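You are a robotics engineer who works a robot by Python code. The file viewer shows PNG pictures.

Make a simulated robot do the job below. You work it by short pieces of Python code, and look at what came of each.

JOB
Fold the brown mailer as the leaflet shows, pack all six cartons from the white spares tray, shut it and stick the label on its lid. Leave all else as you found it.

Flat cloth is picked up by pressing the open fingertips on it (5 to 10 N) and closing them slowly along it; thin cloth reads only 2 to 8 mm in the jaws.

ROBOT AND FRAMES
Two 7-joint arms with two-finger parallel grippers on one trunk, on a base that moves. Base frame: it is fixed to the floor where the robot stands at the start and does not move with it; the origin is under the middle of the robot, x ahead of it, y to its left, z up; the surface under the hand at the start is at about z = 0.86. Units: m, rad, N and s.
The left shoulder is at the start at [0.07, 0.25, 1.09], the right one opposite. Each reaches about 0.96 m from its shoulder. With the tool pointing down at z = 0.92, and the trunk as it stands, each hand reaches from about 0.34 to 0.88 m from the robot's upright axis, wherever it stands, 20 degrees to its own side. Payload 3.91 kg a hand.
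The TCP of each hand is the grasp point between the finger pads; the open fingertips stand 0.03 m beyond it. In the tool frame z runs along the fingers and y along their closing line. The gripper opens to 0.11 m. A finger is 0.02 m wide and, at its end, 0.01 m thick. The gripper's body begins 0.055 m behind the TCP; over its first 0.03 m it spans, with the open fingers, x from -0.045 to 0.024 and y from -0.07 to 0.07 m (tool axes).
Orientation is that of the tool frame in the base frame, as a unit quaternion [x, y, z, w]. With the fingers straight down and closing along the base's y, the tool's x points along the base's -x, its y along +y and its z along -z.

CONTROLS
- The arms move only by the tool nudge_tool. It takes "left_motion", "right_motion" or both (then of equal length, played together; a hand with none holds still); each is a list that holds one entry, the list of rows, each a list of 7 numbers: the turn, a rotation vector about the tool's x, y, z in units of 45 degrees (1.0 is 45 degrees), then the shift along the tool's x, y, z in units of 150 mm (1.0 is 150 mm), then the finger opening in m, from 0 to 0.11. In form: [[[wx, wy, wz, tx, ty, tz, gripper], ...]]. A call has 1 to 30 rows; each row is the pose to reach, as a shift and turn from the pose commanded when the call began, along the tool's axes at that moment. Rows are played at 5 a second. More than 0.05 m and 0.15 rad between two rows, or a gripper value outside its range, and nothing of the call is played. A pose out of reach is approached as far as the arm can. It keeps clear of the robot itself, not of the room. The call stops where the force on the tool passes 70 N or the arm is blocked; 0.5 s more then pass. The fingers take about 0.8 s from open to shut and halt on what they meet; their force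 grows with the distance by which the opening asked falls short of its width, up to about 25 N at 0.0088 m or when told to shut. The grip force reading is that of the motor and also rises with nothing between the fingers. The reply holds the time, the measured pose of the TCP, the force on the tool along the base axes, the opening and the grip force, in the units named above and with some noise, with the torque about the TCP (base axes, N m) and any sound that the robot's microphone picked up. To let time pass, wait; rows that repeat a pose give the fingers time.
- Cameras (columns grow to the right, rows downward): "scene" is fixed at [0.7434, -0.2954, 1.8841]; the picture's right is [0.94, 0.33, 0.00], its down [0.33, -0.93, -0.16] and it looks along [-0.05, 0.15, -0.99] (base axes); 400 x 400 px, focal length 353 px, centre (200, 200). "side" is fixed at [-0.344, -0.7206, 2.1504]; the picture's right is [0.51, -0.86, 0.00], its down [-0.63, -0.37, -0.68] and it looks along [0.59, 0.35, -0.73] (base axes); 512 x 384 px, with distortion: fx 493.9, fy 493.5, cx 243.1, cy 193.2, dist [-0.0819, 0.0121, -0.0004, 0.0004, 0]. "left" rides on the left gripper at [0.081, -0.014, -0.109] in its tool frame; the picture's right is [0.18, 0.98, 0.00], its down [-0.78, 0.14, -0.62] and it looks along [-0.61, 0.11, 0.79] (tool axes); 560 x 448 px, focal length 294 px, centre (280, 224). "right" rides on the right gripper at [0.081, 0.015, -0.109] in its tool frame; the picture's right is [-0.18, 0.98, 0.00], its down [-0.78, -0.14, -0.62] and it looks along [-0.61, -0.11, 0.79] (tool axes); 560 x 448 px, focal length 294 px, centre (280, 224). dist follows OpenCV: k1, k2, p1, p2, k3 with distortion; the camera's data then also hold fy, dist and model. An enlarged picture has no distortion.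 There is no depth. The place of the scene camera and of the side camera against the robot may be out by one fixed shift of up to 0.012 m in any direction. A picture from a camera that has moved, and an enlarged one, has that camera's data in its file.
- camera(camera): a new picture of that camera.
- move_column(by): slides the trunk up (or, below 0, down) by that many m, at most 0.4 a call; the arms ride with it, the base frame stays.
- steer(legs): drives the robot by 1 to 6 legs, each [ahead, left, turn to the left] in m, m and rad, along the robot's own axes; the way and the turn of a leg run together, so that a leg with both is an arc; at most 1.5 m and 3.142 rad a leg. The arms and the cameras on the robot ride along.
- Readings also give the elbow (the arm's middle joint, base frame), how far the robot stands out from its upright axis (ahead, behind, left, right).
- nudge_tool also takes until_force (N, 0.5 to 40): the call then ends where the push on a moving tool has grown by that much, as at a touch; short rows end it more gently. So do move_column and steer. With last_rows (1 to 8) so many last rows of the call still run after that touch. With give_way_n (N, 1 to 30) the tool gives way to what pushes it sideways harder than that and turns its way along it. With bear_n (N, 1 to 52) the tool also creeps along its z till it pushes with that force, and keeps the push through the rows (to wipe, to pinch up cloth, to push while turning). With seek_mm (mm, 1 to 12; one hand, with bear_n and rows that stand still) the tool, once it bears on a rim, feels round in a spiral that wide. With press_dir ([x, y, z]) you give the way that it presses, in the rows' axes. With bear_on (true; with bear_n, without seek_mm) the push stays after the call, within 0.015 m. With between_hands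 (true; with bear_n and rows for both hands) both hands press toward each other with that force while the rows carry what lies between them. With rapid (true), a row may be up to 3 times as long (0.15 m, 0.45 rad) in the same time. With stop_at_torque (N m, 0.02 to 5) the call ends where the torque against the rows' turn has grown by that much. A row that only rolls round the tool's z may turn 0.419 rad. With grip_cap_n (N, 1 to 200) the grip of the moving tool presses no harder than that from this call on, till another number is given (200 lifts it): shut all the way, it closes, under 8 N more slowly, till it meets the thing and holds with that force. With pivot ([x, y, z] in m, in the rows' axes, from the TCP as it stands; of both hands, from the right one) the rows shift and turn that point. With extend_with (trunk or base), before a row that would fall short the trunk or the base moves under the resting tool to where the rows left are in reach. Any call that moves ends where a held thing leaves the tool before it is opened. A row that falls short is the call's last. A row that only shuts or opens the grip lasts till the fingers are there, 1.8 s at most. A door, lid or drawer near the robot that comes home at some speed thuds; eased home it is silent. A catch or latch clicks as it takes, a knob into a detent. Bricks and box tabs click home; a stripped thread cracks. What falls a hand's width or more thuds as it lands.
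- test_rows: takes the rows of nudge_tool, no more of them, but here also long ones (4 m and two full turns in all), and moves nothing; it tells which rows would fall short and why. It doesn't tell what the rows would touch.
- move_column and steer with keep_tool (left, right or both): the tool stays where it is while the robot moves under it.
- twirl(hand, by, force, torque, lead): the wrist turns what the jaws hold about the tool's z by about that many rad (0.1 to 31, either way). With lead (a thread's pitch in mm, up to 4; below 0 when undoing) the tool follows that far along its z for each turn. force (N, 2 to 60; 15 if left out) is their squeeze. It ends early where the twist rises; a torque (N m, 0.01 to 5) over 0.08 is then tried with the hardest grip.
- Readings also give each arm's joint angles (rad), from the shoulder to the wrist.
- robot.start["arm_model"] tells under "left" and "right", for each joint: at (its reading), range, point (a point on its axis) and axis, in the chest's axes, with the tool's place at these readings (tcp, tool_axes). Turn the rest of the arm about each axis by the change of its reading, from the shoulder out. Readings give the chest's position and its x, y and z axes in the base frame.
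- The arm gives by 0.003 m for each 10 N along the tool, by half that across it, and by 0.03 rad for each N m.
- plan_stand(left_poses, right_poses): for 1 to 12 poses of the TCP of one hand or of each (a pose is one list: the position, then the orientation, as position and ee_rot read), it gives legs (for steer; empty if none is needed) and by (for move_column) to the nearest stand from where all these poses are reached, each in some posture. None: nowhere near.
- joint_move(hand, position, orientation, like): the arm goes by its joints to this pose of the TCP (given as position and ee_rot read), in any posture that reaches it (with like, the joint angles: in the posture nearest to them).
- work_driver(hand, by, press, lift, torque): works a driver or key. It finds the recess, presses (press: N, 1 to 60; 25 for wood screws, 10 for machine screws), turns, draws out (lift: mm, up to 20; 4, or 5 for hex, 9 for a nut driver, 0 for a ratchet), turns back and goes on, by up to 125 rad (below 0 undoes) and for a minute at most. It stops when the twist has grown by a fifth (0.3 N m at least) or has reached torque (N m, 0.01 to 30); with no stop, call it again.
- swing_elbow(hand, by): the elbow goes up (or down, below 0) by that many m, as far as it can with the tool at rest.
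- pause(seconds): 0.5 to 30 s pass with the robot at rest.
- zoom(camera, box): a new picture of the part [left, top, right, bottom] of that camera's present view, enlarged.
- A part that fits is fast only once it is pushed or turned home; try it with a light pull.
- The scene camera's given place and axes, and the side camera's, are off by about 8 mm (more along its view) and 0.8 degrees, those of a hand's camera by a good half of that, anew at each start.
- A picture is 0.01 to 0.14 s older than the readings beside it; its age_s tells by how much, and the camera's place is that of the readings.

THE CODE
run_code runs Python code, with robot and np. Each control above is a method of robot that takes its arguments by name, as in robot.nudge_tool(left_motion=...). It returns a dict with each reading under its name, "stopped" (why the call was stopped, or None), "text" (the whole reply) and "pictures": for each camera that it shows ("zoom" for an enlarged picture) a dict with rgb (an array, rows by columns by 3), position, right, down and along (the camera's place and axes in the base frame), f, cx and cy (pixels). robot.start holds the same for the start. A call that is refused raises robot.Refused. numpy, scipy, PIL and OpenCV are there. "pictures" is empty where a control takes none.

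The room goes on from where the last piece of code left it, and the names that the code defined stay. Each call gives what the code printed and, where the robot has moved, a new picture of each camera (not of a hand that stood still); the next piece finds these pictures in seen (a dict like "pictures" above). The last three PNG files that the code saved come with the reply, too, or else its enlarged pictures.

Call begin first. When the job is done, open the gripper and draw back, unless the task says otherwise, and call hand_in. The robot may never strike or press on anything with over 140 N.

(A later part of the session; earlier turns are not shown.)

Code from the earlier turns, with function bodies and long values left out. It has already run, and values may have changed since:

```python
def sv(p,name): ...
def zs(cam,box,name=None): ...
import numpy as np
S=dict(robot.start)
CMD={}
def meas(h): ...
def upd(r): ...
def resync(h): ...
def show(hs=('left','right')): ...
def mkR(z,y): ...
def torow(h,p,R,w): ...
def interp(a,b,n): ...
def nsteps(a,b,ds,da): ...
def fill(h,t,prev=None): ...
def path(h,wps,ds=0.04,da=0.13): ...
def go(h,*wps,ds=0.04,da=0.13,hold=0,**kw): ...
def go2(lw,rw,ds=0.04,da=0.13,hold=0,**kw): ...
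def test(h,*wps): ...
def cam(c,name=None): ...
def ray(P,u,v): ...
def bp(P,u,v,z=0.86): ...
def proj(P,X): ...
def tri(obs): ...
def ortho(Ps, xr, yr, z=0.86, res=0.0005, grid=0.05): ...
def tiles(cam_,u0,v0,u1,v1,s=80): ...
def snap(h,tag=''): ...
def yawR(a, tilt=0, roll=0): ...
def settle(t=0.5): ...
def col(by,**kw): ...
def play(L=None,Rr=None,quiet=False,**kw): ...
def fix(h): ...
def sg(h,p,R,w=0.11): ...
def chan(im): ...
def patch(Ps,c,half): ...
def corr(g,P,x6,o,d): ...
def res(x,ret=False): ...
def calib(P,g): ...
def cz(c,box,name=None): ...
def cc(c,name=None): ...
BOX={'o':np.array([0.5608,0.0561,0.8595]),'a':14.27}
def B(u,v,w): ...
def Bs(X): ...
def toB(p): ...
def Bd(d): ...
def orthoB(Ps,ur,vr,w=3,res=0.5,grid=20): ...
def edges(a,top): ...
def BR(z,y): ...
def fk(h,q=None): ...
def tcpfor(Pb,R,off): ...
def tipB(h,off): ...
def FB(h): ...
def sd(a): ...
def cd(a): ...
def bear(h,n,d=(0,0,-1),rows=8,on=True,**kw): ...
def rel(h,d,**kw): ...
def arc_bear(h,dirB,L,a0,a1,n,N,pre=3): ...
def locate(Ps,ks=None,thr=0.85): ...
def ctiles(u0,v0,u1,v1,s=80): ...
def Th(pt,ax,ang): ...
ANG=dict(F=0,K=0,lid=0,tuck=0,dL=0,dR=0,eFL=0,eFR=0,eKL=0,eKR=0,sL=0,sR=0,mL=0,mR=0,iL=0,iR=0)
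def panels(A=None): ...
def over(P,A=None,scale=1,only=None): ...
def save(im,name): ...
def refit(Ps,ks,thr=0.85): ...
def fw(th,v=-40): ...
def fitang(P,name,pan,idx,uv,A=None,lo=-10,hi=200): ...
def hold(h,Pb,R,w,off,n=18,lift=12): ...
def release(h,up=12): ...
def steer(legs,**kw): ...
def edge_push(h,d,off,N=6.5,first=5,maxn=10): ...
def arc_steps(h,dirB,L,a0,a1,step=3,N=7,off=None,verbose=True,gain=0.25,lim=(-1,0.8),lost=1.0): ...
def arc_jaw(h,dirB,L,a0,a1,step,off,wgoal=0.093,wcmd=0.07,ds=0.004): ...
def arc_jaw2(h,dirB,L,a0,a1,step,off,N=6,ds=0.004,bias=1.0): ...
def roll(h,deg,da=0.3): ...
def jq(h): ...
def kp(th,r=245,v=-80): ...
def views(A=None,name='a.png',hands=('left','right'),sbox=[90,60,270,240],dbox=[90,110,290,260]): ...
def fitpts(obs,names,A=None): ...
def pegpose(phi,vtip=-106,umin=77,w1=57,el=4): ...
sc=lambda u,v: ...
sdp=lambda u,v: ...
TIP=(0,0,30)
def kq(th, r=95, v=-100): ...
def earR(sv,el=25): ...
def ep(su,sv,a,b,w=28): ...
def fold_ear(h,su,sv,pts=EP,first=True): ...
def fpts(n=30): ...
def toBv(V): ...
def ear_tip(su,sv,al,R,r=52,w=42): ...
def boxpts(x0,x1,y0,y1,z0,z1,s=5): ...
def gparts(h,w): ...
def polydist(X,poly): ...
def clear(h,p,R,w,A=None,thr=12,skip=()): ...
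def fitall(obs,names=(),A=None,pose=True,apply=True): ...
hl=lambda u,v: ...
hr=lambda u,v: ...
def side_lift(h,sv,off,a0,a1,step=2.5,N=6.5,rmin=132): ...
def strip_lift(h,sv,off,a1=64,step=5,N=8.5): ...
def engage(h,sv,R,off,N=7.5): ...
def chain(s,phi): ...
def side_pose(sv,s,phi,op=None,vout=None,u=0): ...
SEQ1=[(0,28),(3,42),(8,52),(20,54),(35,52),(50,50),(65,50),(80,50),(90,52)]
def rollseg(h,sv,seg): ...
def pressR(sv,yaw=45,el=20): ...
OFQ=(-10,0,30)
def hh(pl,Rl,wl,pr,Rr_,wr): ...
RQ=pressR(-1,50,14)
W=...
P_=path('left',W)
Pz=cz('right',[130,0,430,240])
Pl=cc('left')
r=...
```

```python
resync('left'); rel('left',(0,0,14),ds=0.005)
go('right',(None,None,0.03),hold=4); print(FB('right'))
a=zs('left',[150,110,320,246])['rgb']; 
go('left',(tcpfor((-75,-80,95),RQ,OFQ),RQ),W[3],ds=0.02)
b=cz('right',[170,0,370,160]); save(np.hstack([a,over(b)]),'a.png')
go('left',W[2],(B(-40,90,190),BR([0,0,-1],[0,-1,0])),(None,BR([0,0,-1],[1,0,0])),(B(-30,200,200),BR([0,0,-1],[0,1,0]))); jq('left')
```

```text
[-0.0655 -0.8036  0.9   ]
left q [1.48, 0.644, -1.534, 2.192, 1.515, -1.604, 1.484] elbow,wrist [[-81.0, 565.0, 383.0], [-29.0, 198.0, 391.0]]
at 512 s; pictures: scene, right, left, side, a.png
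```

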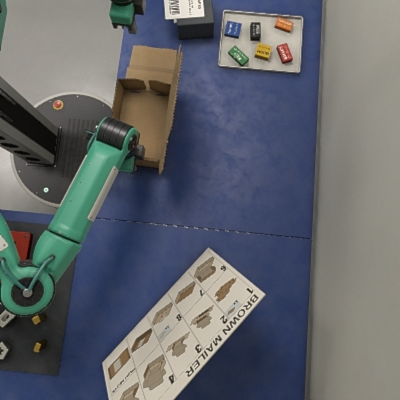

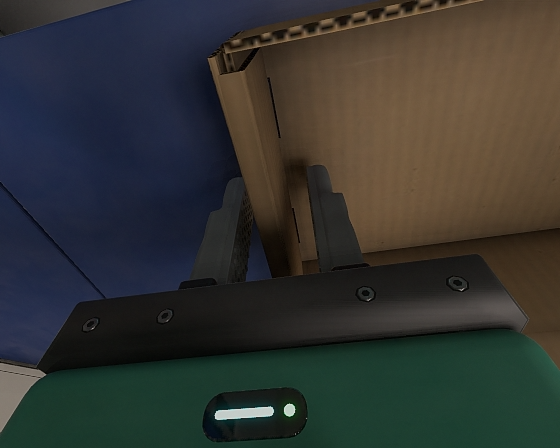

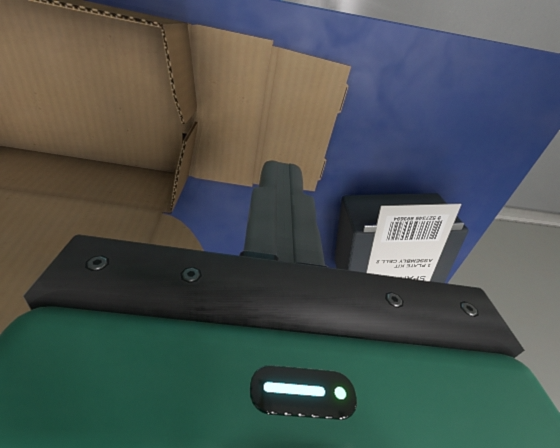

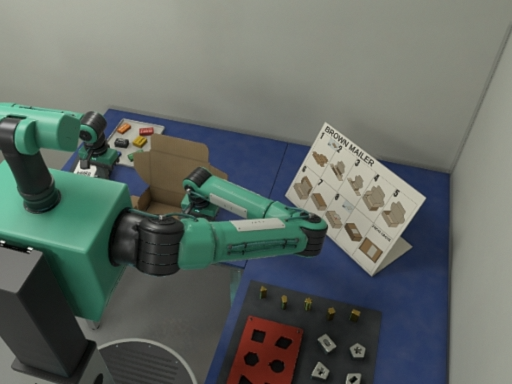

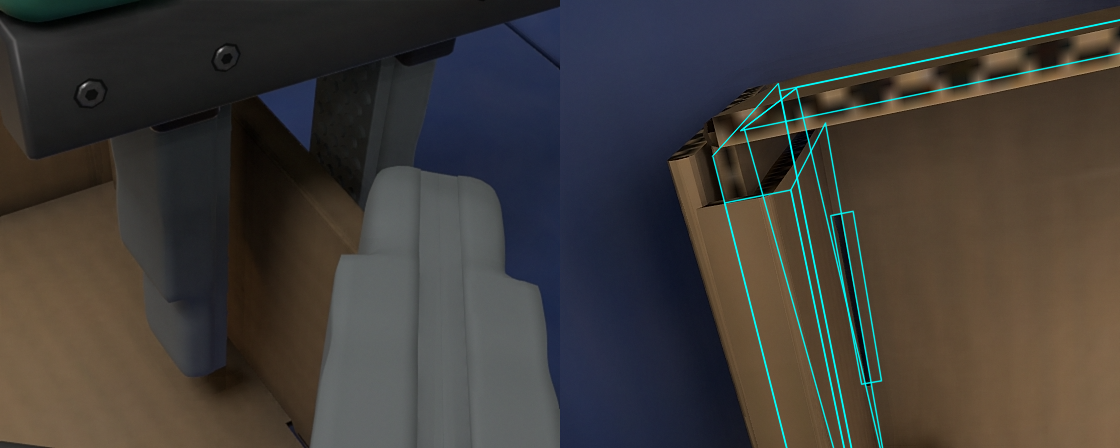

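```python
resync('right'); print(toB(meas('right')[0]))
go('right',(B(0,-115,56),BR([0,0,-1],[0,1,0]),0.03),hold=1)
go('right',(None,None,0.006),hold=4); print(S['right_width'],S['right_grasp_force'],FB('right'))
Bold=dict(BOX)
BOX['o']=B(25,-112,0); BOX['a']=14.3
go('right',(B(0,-115,56.5),BR([0,0,-1],[0,1,0])),ds=0.01,hold=2); print(FB('right'))
go('right',(None,None,0.03),hold=3)
rel('right',(0,0,80)); go('right',(B(0,-68,140),))
go('left',(B(0,200,150),BR([0,0,-1],[0,1,0]),0.10),hold=2)
V=views(None,sbox=[90,70,270,250],dbox=[120,110,320,260])
```

```text
[  -3.0348 -112.4817   50.4   ]
0.0093 9.5 [ 0.7831 -0.1634 -0.2   ]
[ 0.3363 -0.7049  0.3   ]
at 522 s; pictures: scene, right, left, side, a.png, ha.png
```

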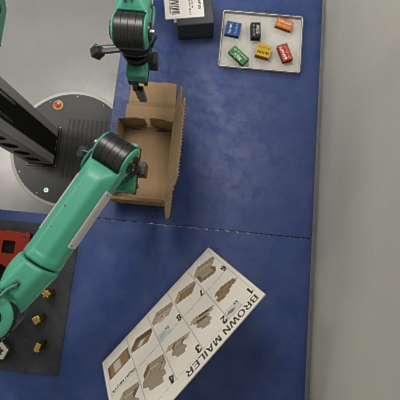

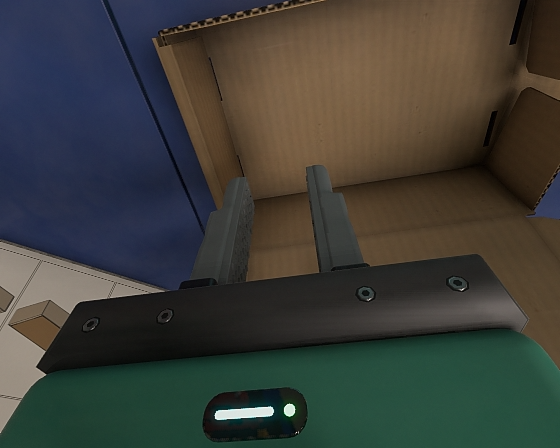

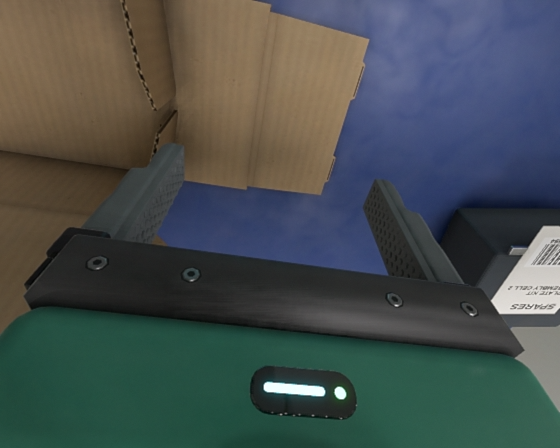

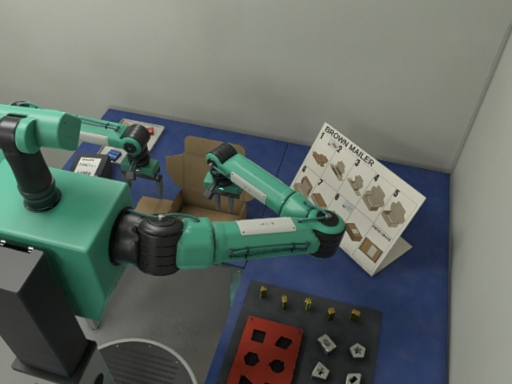

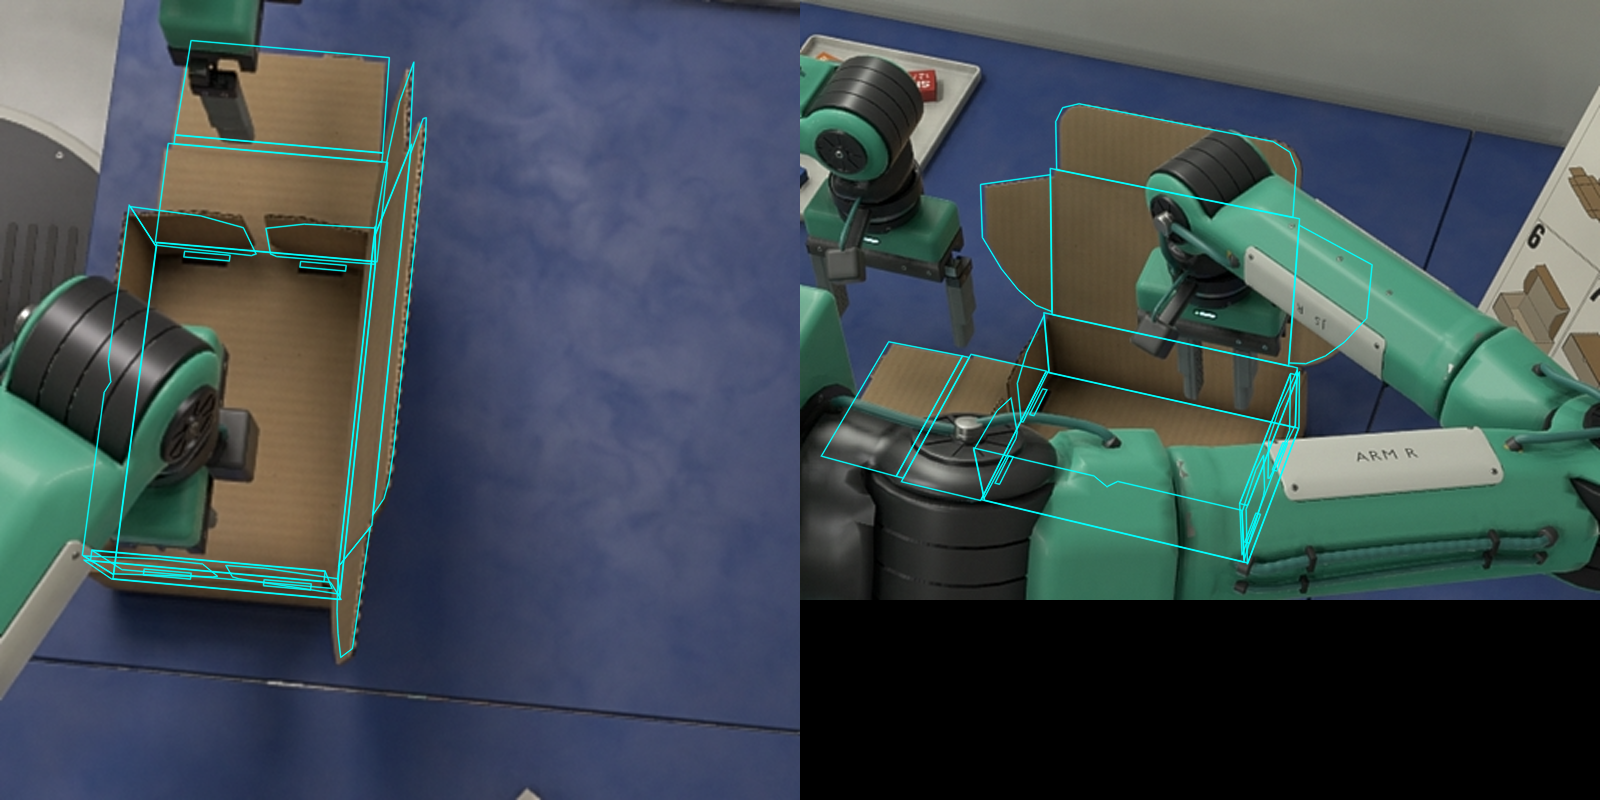

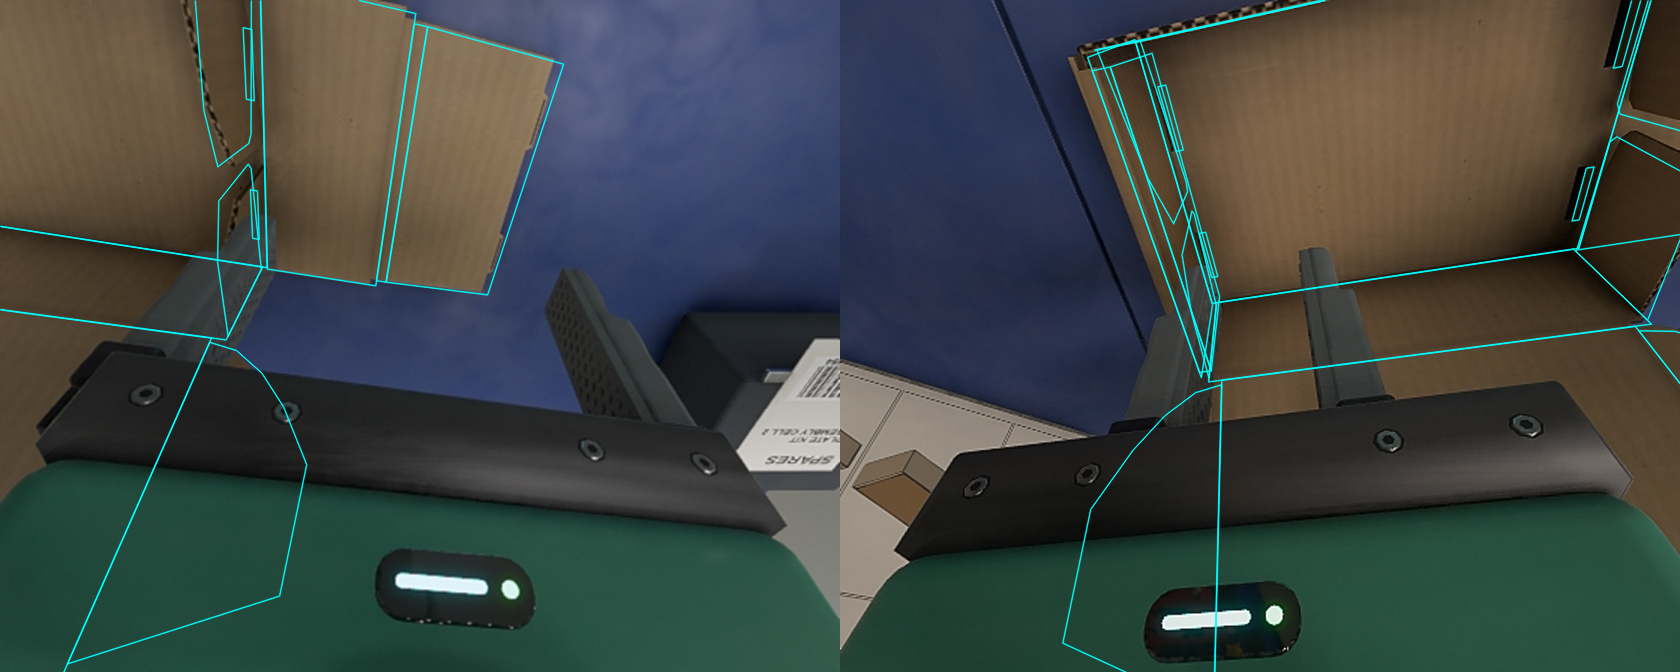

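```python
fitall([(V['left'],'iL',1,hl(553,58)),(V['left'],'iL',2,hl(484,291)),(V['left'],'sL',1,hl(406,7)),(V['scene'],'iL',2,sc(383,63)),(V['right'],'slot1L',2,hr(1566,218)),(V['right'],'slot-1L',0,hr(1605,67)),(V['right'],'slot-1R',1,hr(1165,86)),(V['right'],'F',(1,2),hr(1200,25))],['F'])
fitall([(V['left'],'eFL',3,hl(232,162)),(V['scene'],'eFL',3,sc(249,217)),(V['scene'],'eKL',3,sc(264,216))],['eFL','eKL'],pose=False)
RV=BR([0,0,-1],[0,1,0])
hold('right',(0,-68),RV,0.03,(0,0,30),n=25); jq('right')
als2=[80,90,105,120,130,138,145]
PF=[ear_tip(-1,1,a,RV,46,34) for a in als2]; PB=[ear_tip(1,1,a,RV,46,34) for a in als2]
for c in PF[-1:]+PB[-1:]: print(c.round(),clear('left',tcpfor(c,RV,TIP),RV,0),hh(tcpfor(c,RV,TIP),RV,0,*CMD['right']))
```

```text
{'F': 87.9} pose [-0.7 -4.6  0.3] res mm 5.1
{'eFL': 82.9, 'eKL': 81.8} pose  res mm 5.0
hold right [  0.7 -68.1   3.1] [-4.  -4.3 25.3]
right q [0.995, 1.031, -1.412, 2.047, -1.99, 1.407, -2.093] elbow,wrist [[-202.0, -373.0, 293.0], [-2.0, -69.0, 225.0]]
[-33.  86.  34.] [] ['Lbody-Rbody 13']
[33. 86. 34.] ['body-lid 9', 'body-dL 9'] ['Lbody-Rbody 14']
at 527 s; pictures: scene, right, side
```

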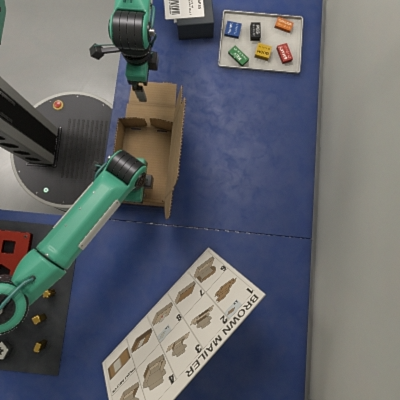

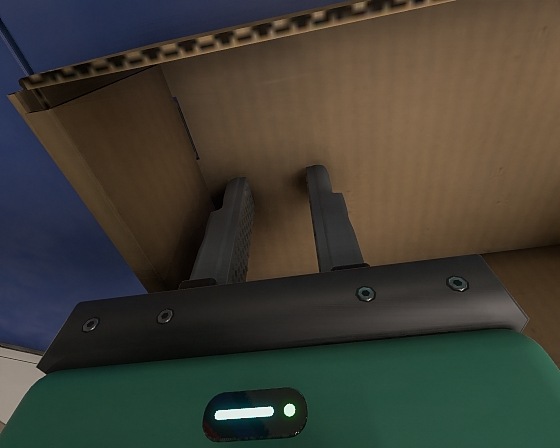

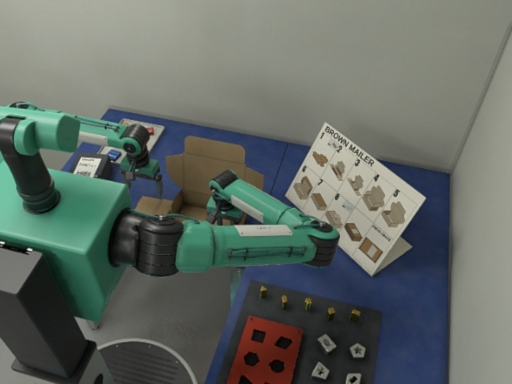

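```python
RV2=BR([sd(8),-sd(15),-cd(15)],[0,1,0])
als2=[80,90,105,120,130,138,146]
ims=[]
go('left',(tcpfor((0,165,90),RV2,TIP),RV2,0.0),hold=2); fix('left')
for su,nm in((-1,'eFL'),(1,'eKL')):
    PP=[ear_tip(su,1,a,RV2,46,34) for a in als2]
    print(PP[-1].round(),clear('left',tcpfor(PP[-1],RV2,TIP),RV2,0,{nm:146}),hh(tcpfor(PP[-1],RV2,TIP),RV2,0,*CMD['right']))
    go('left',(tcpfor(PP[0]+[0,15,0],RV2,TIP),),ds=0.02)
    go('left',*[(tcpfor(c,RV2,TIP),) for c in PP],ds=0.007,hold=5); print(tipB('left',TIP).round(1),FB('left').round(1))
    ims.append(over(cc('left'),{nm:146},1.25))
    go('left',*[(tcpfor(c,RV2,TIP),) for c in (PP[3],PP[1],PP[0]+[0,15,0])],ds=0.012)
go('left',(tcpfor((0,165,100),RV2,TIP),),hold=1)
Pl=cc('left'); save(np.hstack(ims),'b.png'); save(over(Pl,{'eFL':103,'eKL':103},2),'a.png')
```

```text
[-34.  85.  34.] ['fing-eFL 2'] []
[-32.8  86.   34.6] [2.  7.7 1.4]
[37. 83. 34.] ['fing-eKL 2'] []
[37.6 83.5 32.8] [-0.2  6.3  1.2]
at 545 s; pictures: scene, left, side, b.png, a.png
```

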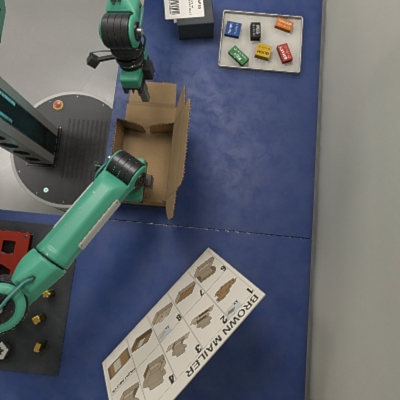

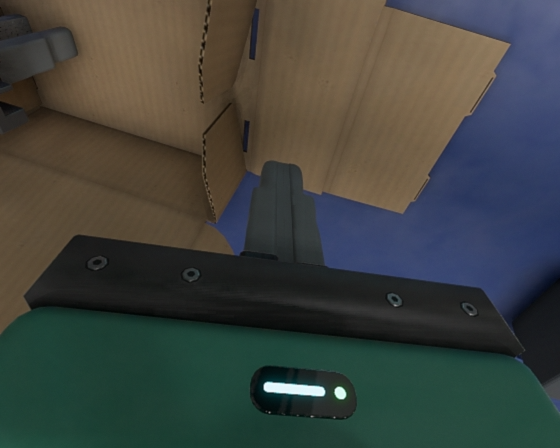

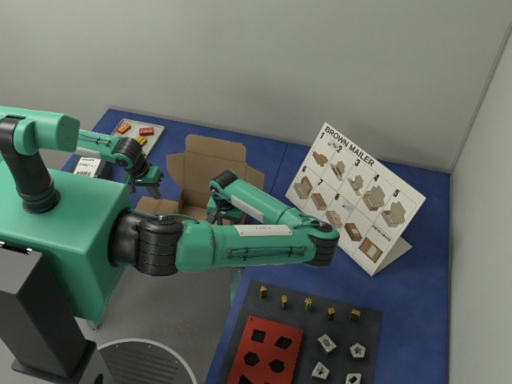

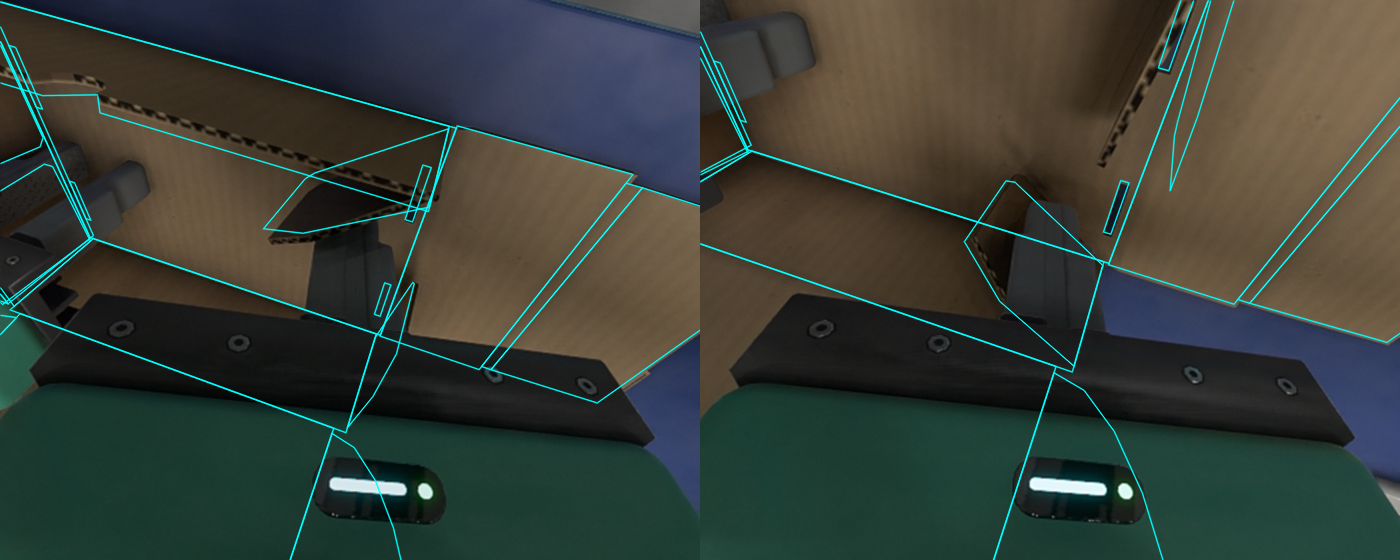

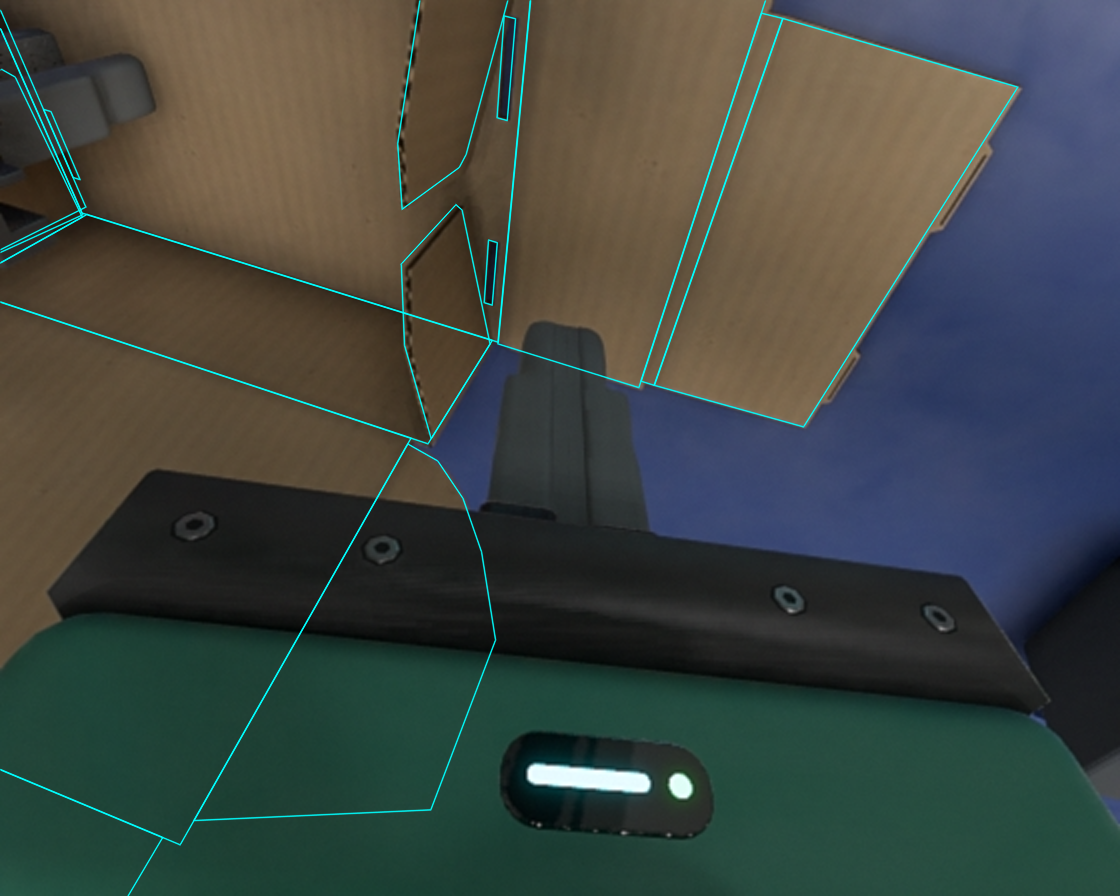

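```python
ANG.update(eFL=101,eKL=101)
RSL=BR([0,-sd(2.2),-cd(2.2)],[0,1,0]); OFL=(0,50,30)
go('left',(tcpfor((0,272,90),RSL,OFL),RSL,0.10),hold=2)
if engage('left',1,RSL,OFL):
    ok=strip_lift('left',1,OFL)
    if ok:
        rel('left',(0,25,4),ds=0.008); rel('left',(0,25,0),ds=0.008,hold=2)
P=cc('left'); save(over(P,{'sL':0,'mL':14,'iL':14},2),'b.png'); jq('left')
```

```text
[  0.  274.4   0.9]
[  0.4 264.6   1.6] [ 0.1 -0.1 -0.3]
[ -0.7 263.9   0.5] [ 0.5  1.8 -0.1]
[ -0.7 263.5   1.1] [-1.9  5.5 -0.4]
[ -0.3 262.7   0.9] [0.6 5.5 0. ]
[ -0.3 262.4   1.2] [-0.6  8.3  0.6]
5 [ -0.4 263.8   7.4] Fr 8.3 Ft -0.5 [0.6 8.3 0.2]
10 [  0.4 261.3  13.6] Fr 9.2 Ft -0.5 [-0.8  9.1  1.1]
15 [ -0.3 260.7  20.4] Fr 9.6 Ft -0.8 [0.3 9.4 1.7]
20 [ -1.8 258.3  26.6] Fr 9.7 Ft -1.2 [-0.1  9.5  2.2]
25 [ -0.3 255.5  33.3] Fr 9.8 Ft -1.7 [2.3 9.6 2.6]
30 [ -1.  253.3  38.8] Fr 9.2 Ft -2.3 [1.9 9.1 2.6]
35 [  0.4 247.9  44.5] Fr 10.4 Ft -1.2 [0.4 9.2 5. ]
40 [ -2.3 240.6  48.7] Fr -0.0 Ft 0.2 [ 0.9 -0.1  0.1]
lost?
left q [1.288, 0.312, -1.642, 1.857, 1.262, -1.468, 1.55] elbow,wrist [[-33.0, 566.0, 306.0], [-7.0, 198.0, 273.0]]
at 560 s; pictures: scene, left, side, b.png
```

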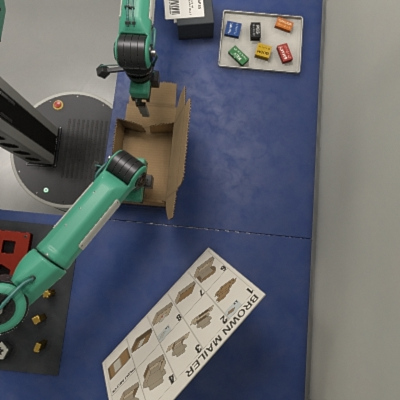

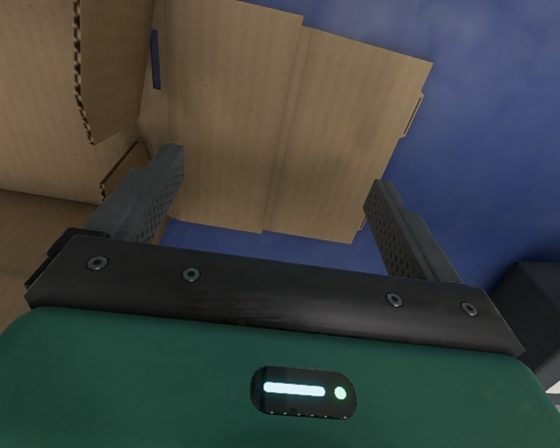

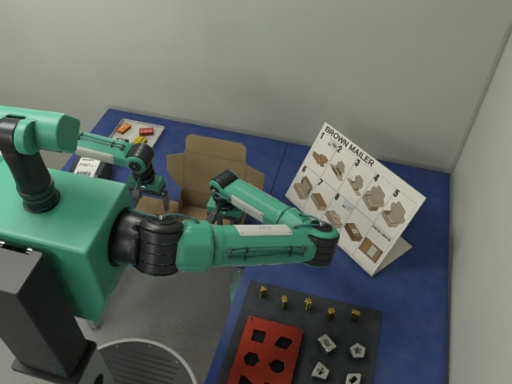

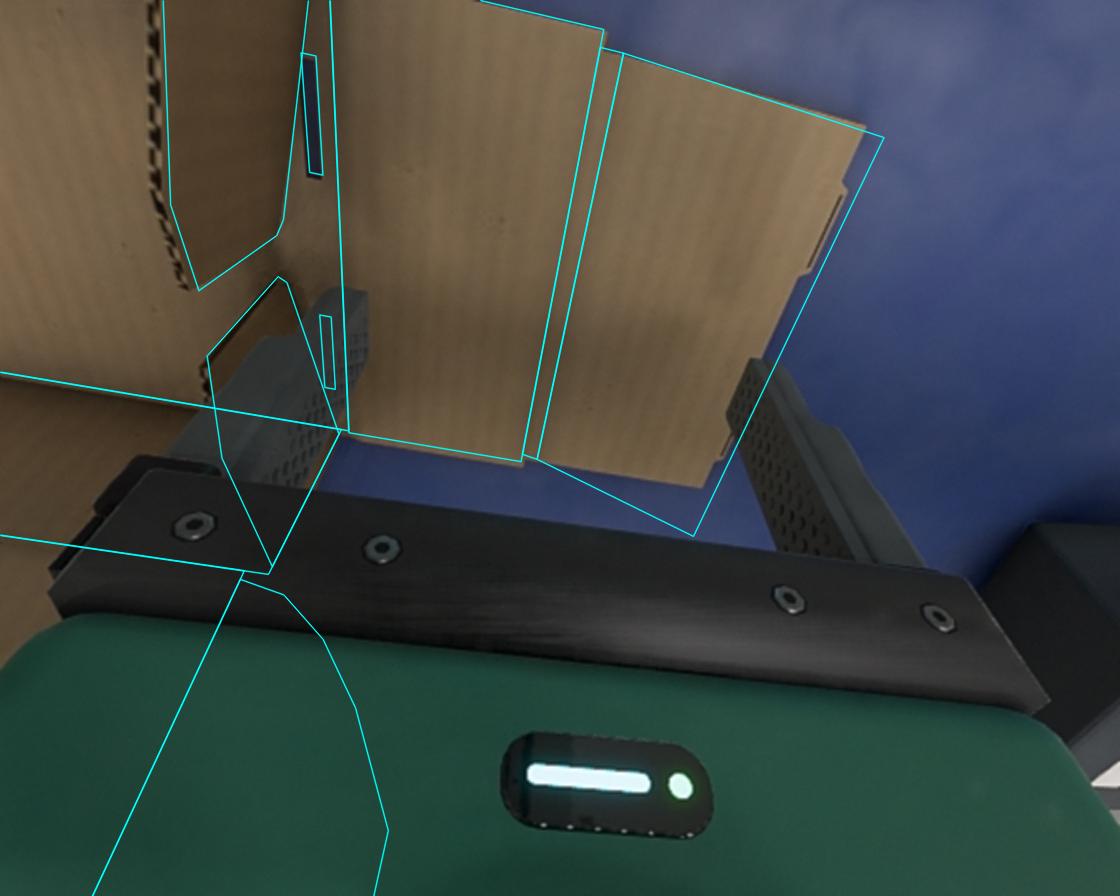

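```python
fitall([(P,'iL',1,sc(866,126)),(P,'iL',2,sc(703,488))],['iL'],{'mL':2,'sL':0},pose=False,apply=False)
go('left',(tcpfor((0,272,50),RSL,OFL),),ds=0.02)
if engage('left',1,RSL,OFL):
    a=zs('left',[310,130,450,242])['rgb']
    ok=strip_lift('left',1,OFL,step=6.5)
    if ok:
        rel('left',(0,25,4),ds=0.008); rel('left',(0,25,0),ds=0.008,hold=2)
    save(a,'a.png')
P=cc('left'); save(over(P,{'sL':0,'mL':14,'iL':14},2),'b.png'); jq('left')
```

```text
{'iL': 1.8} pose  res mm 1.3
[  1.1 272.2   1.2]
[ -0.6 263.5   0.6] [0.9 1.3 1.4]
[ -0.7 263.4   0.5] [-0.4  2.1  3.5]
[  0.7 263.7   1.1] [-1.6  4.7  3.9]
[  0.6 263.3   1.1] [0.3 6.7 2.7]
[ -0.5 263.3   0.6] [ 0.5 10.2  2.6]
6 [ -0.6 262.2   7.7] Fr 9.3 Ft 0.3 [1.1 9.2 1.4]
13 [ -0.  260.4  17.9] Fr 10.5 Ft -0.1 [-1.5 10.2  2.3]
20 [  1.  257.4  25.2] Fr 8.4 Ft -0.3 [0.5 8.  2.5]
26 [  0.6 255.6  32.5] Fr 7.7 Ft -2.3 [-2.7  7.9  1.3]
32 [  1.1 249.4  39.5] Fr 7.2 Ft -0.4 [-1.2  6.3  3.5]
39 [  0.8 245.8  45.8] Fr 7.7 Ft -1.1 [1.2 6.6 4. ]
46 [  1.1 237.2  51.3] Fr 6.3 Ft -1.7 [1.1 5.6 3.3]
52 [  0.6 230.   55.3] Fr 3.4 Ft -1.9 [-0.7  3.6  1.5]
58 [  0. 222.  60.] Fr 3.2 Ft -1.8 [0.8 3.2 1.8]
65 [  0.1 214.7  62.6] Fr 1.7 Ft -0.9 [-1.1  1.5  1.2]
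left q [1.295, 0.375, -1.606, 1.911, 1.279, -1.489, 1.536] elbow,wrist [[-39.0, 589.0, 312.0], [-6.0, 221.0, 290.0]]
at 581 s; pictures: scene, left, side, a.png, b.png
```

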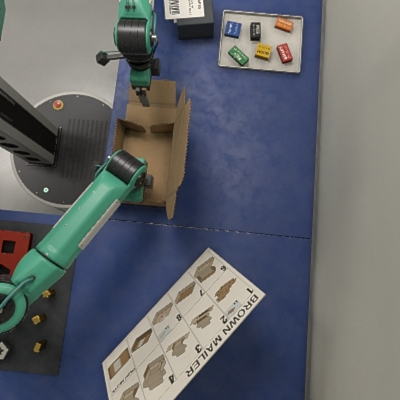

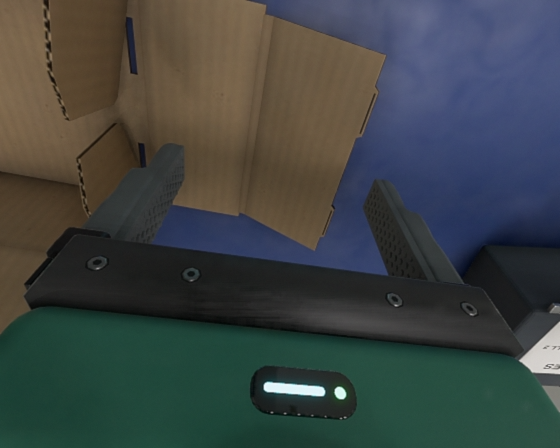

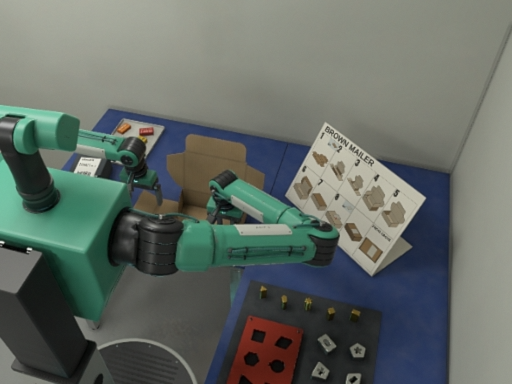

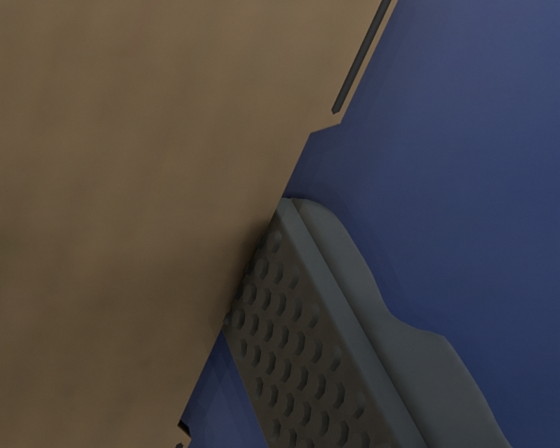

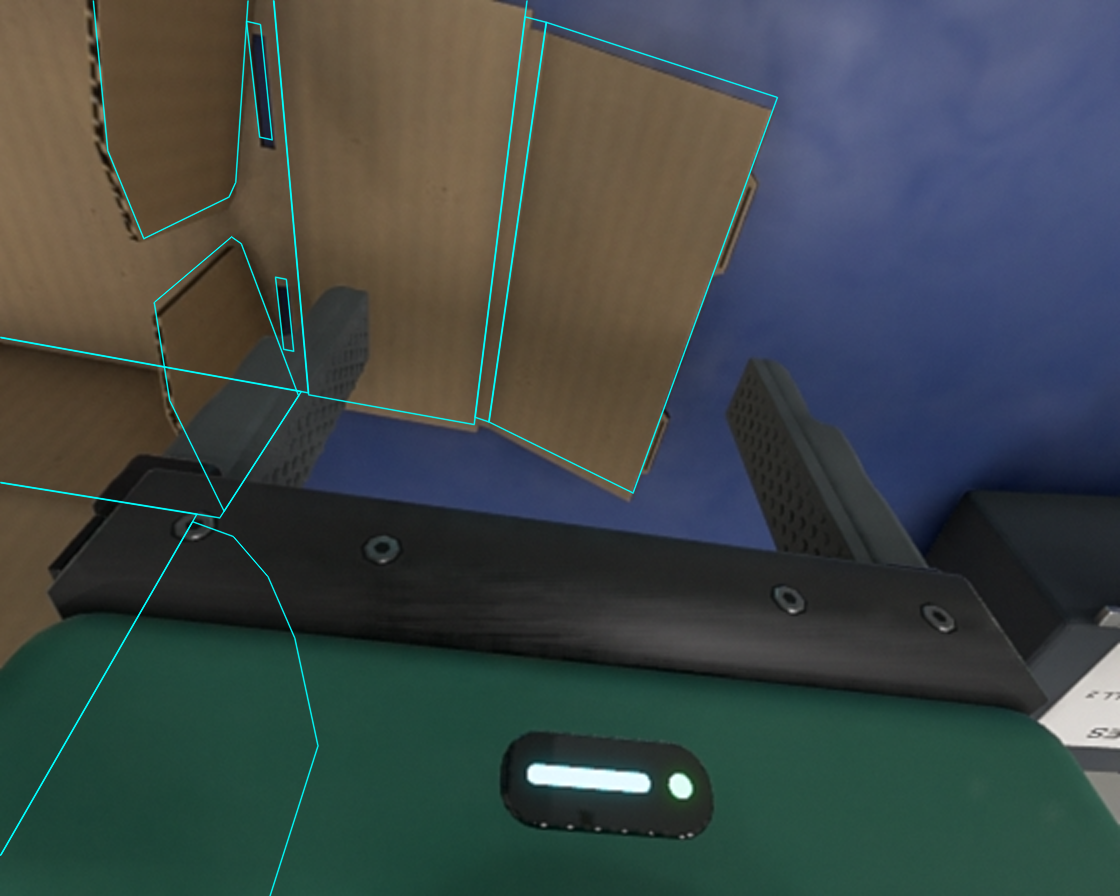

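```python
Pr=cc('right')
fitall([(P,'iL',1,sc(771,109)),(P,'iL',2,sc(629,501)),(P,'sL',1,sc(532,10)),(P,'sL',2,sc(477,431)),(P,'slot-1L',0,sc(261,148)),(P,'slot-1L',2,sc(263,35)),(Pr,'slot-1R',1,(176,97))],['iL'],{'mL':14,'sL':0})
ANG.update(mL=14)
print(BOX)
t=side_pose(1,0,28,70); st=t[0]+Bd([0,0.010,0])
test('left',(st+[0,0,0.06],t[1],t[2]),(st,),side_pose(1,90,52,70),side_pose(1,90,90,70),side_pose(1,90,180,vout=118))
go('left',(st+[0,0,0.06],t[1],t[2]),(st,),ds=0.02,hold=1); fix('left'); jq('left')
ims=[]
for seg in (SEQ1[:4],SEQ1[4:6],SEQ1[6:]):
    go('left',*[side_pose(1,*x,70) for x in seg],ds=0.007,hold=2); print(seg[-1],FB('left').round(1),FB('right').round(1))
    ims.append(over(cc('left'),{'sL':seg[-1][0],'mL':seg[-1][1]/2,'iL':seg[-1][1]/2},1.5))
save(np.hstack(ims[1:]),'a.png')
```

```text
{'iL': 16.5} pose [ 2.   0.6 -0.1] res mm 1.3
{'o': array([ 0.5056, -0.0819,  0.8595]), 'a': np.float64(14.439851084644117)}
every row is in reach
left q [1.246, 0.592, -1.676, 1.967, 1.206, -1.415, 1.407] elbow,wrist [[-84.0, 667.0, 304.0], [-4.0, 311.0, 240.0]]
(20, 54) [ 0.8  0.5 -0.7] [-0.8 -3.9 24. ]
(50, 50) [-0.6  1.8 -0.7] [-0.6 -3.4 22.8]
(90, 52) [1.1 0.3 2.1] [-1.2 -2.5 24.3]
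at 593 s; pictures: scene, left, side, a.png
```

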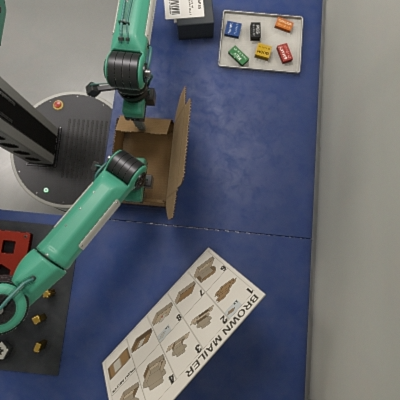

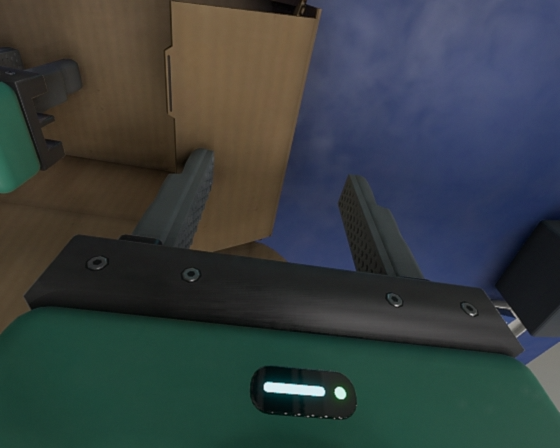

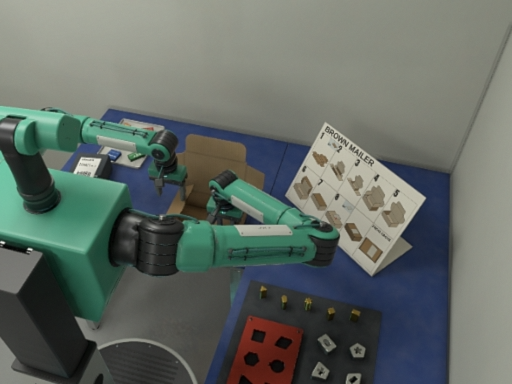

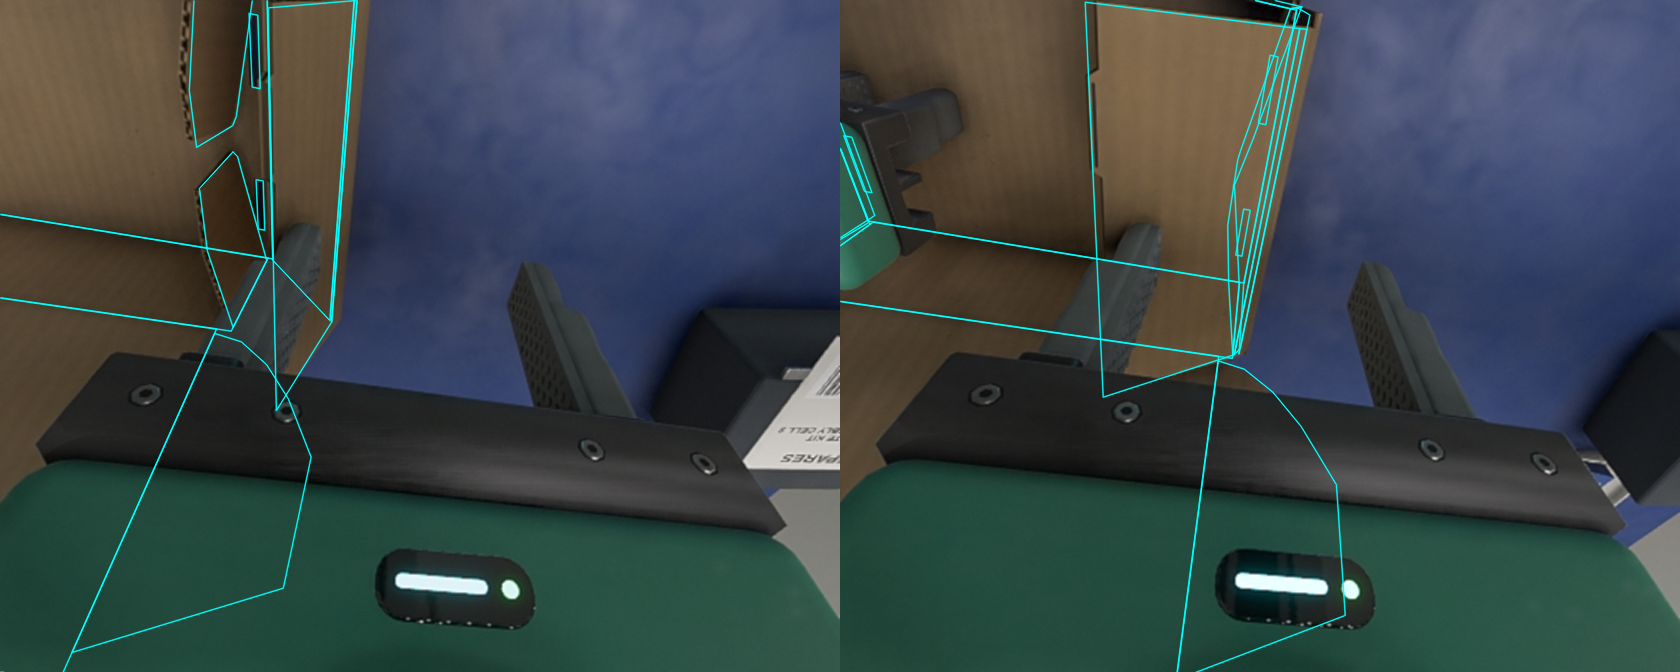

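```python
ims=[]
rollseg('left',1,[(62,150),(72,145),(82,141),(90,138)])
rollseg('left',1,[(100,138),(110,134)])
if FB('left')[2]<5:
    rollseg('left',1,[(113,126),(118,120),(125,118.5)])
    rollseg('left',1,[(135,118.5),(145,118.5),(155,118.5)])
save(np.hstack([ims[1],ims[-1]]),'a.png')
```

```text
(90, 138) [ 0.9 -0.9  2.5] 0.0709 0.1
(110, 134) [-1.5 -1.1  1.5] 0.0665 0.3
(125, 118.5) [0.1 1.3 4. ] 0.0458 0.1
(155, 118.5) [0.5 2.7 4.4] 0.0297 2.6
at 601 s; pictures: scene, left, side, a.png
```

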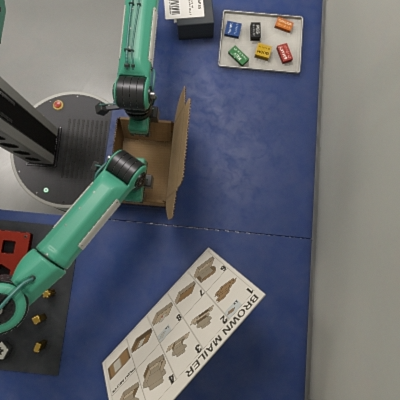

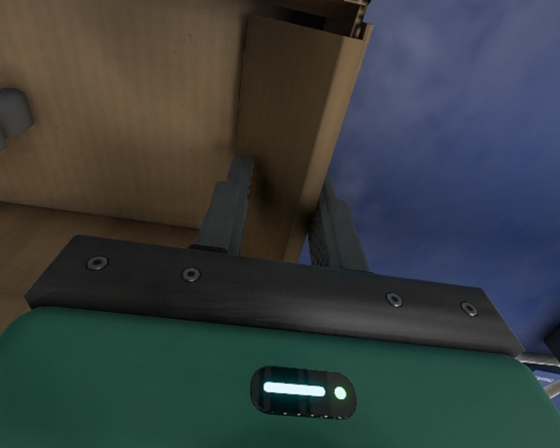

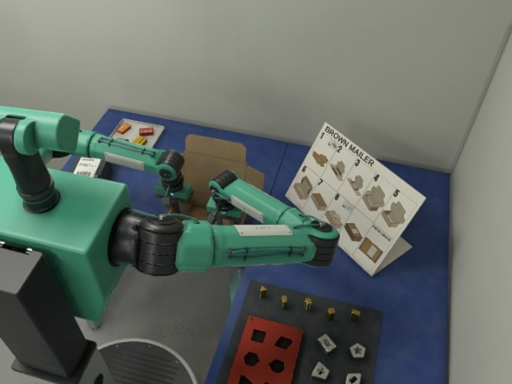

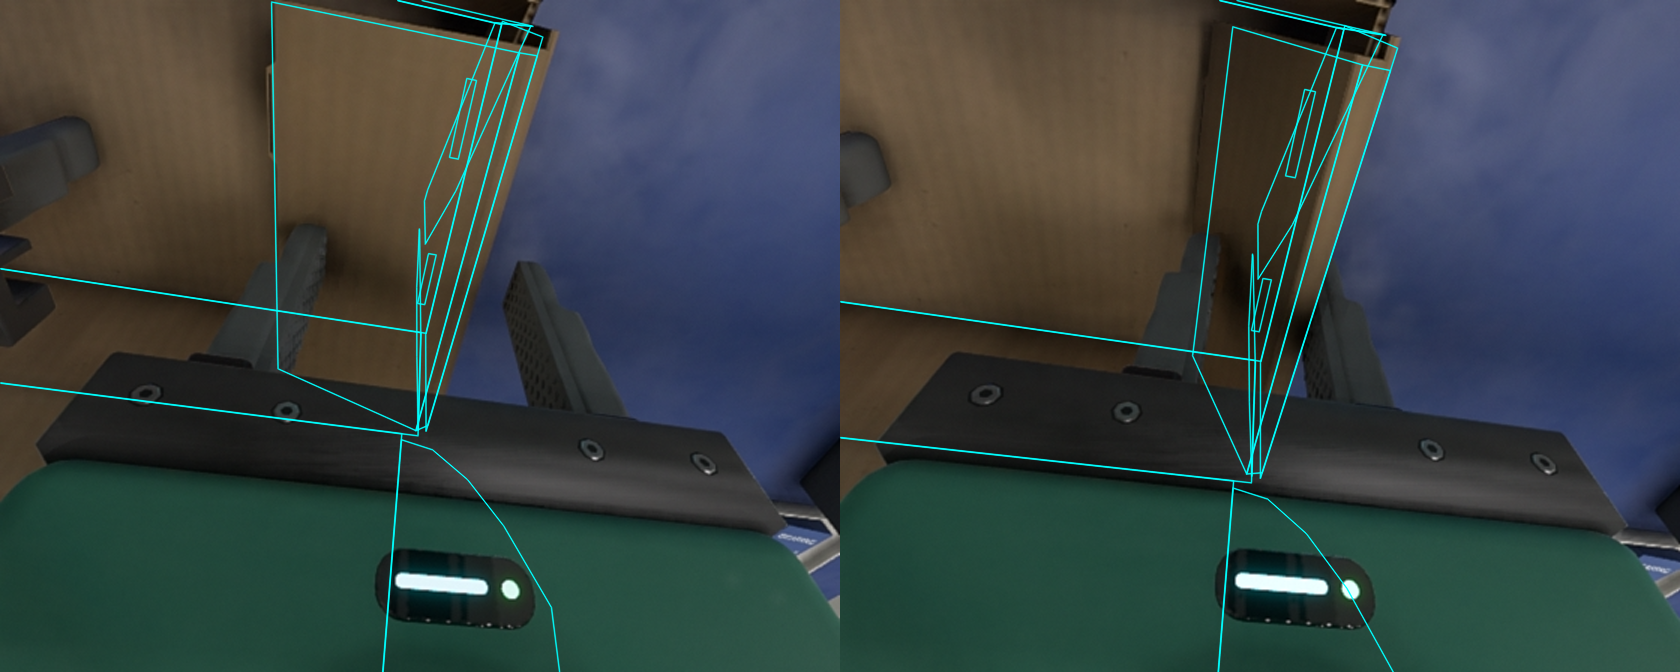

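```python
ims=[]
BOX['o']=B(-1.5,-1,0)
rollseg('left',1,[(162,118),(168,118)])
rollseg('left',1,[(174,117.5),(180,117.5)])
go('left',(None,None,0.0072),hold=5); print(FB('left').round(1),S['left_width'],S['left_grasp_force'])
Pz=cz('left',[230,0,400,136]); save(np.hstack([Pz['rgb'],over(Pz,{'sL':90,'mL':90,'iL':90})]),'a.png')
```

```text
(168, 118) [0.9 4.3 5.6] 0.0213 3.2
(180, 117.5) [ 0.6  4.8 11.6] 0.0143 13.2
[-0.1  6.6 11.5] 0.013 15.4
at 604 s; pictures: scene, left, side, a.png
```

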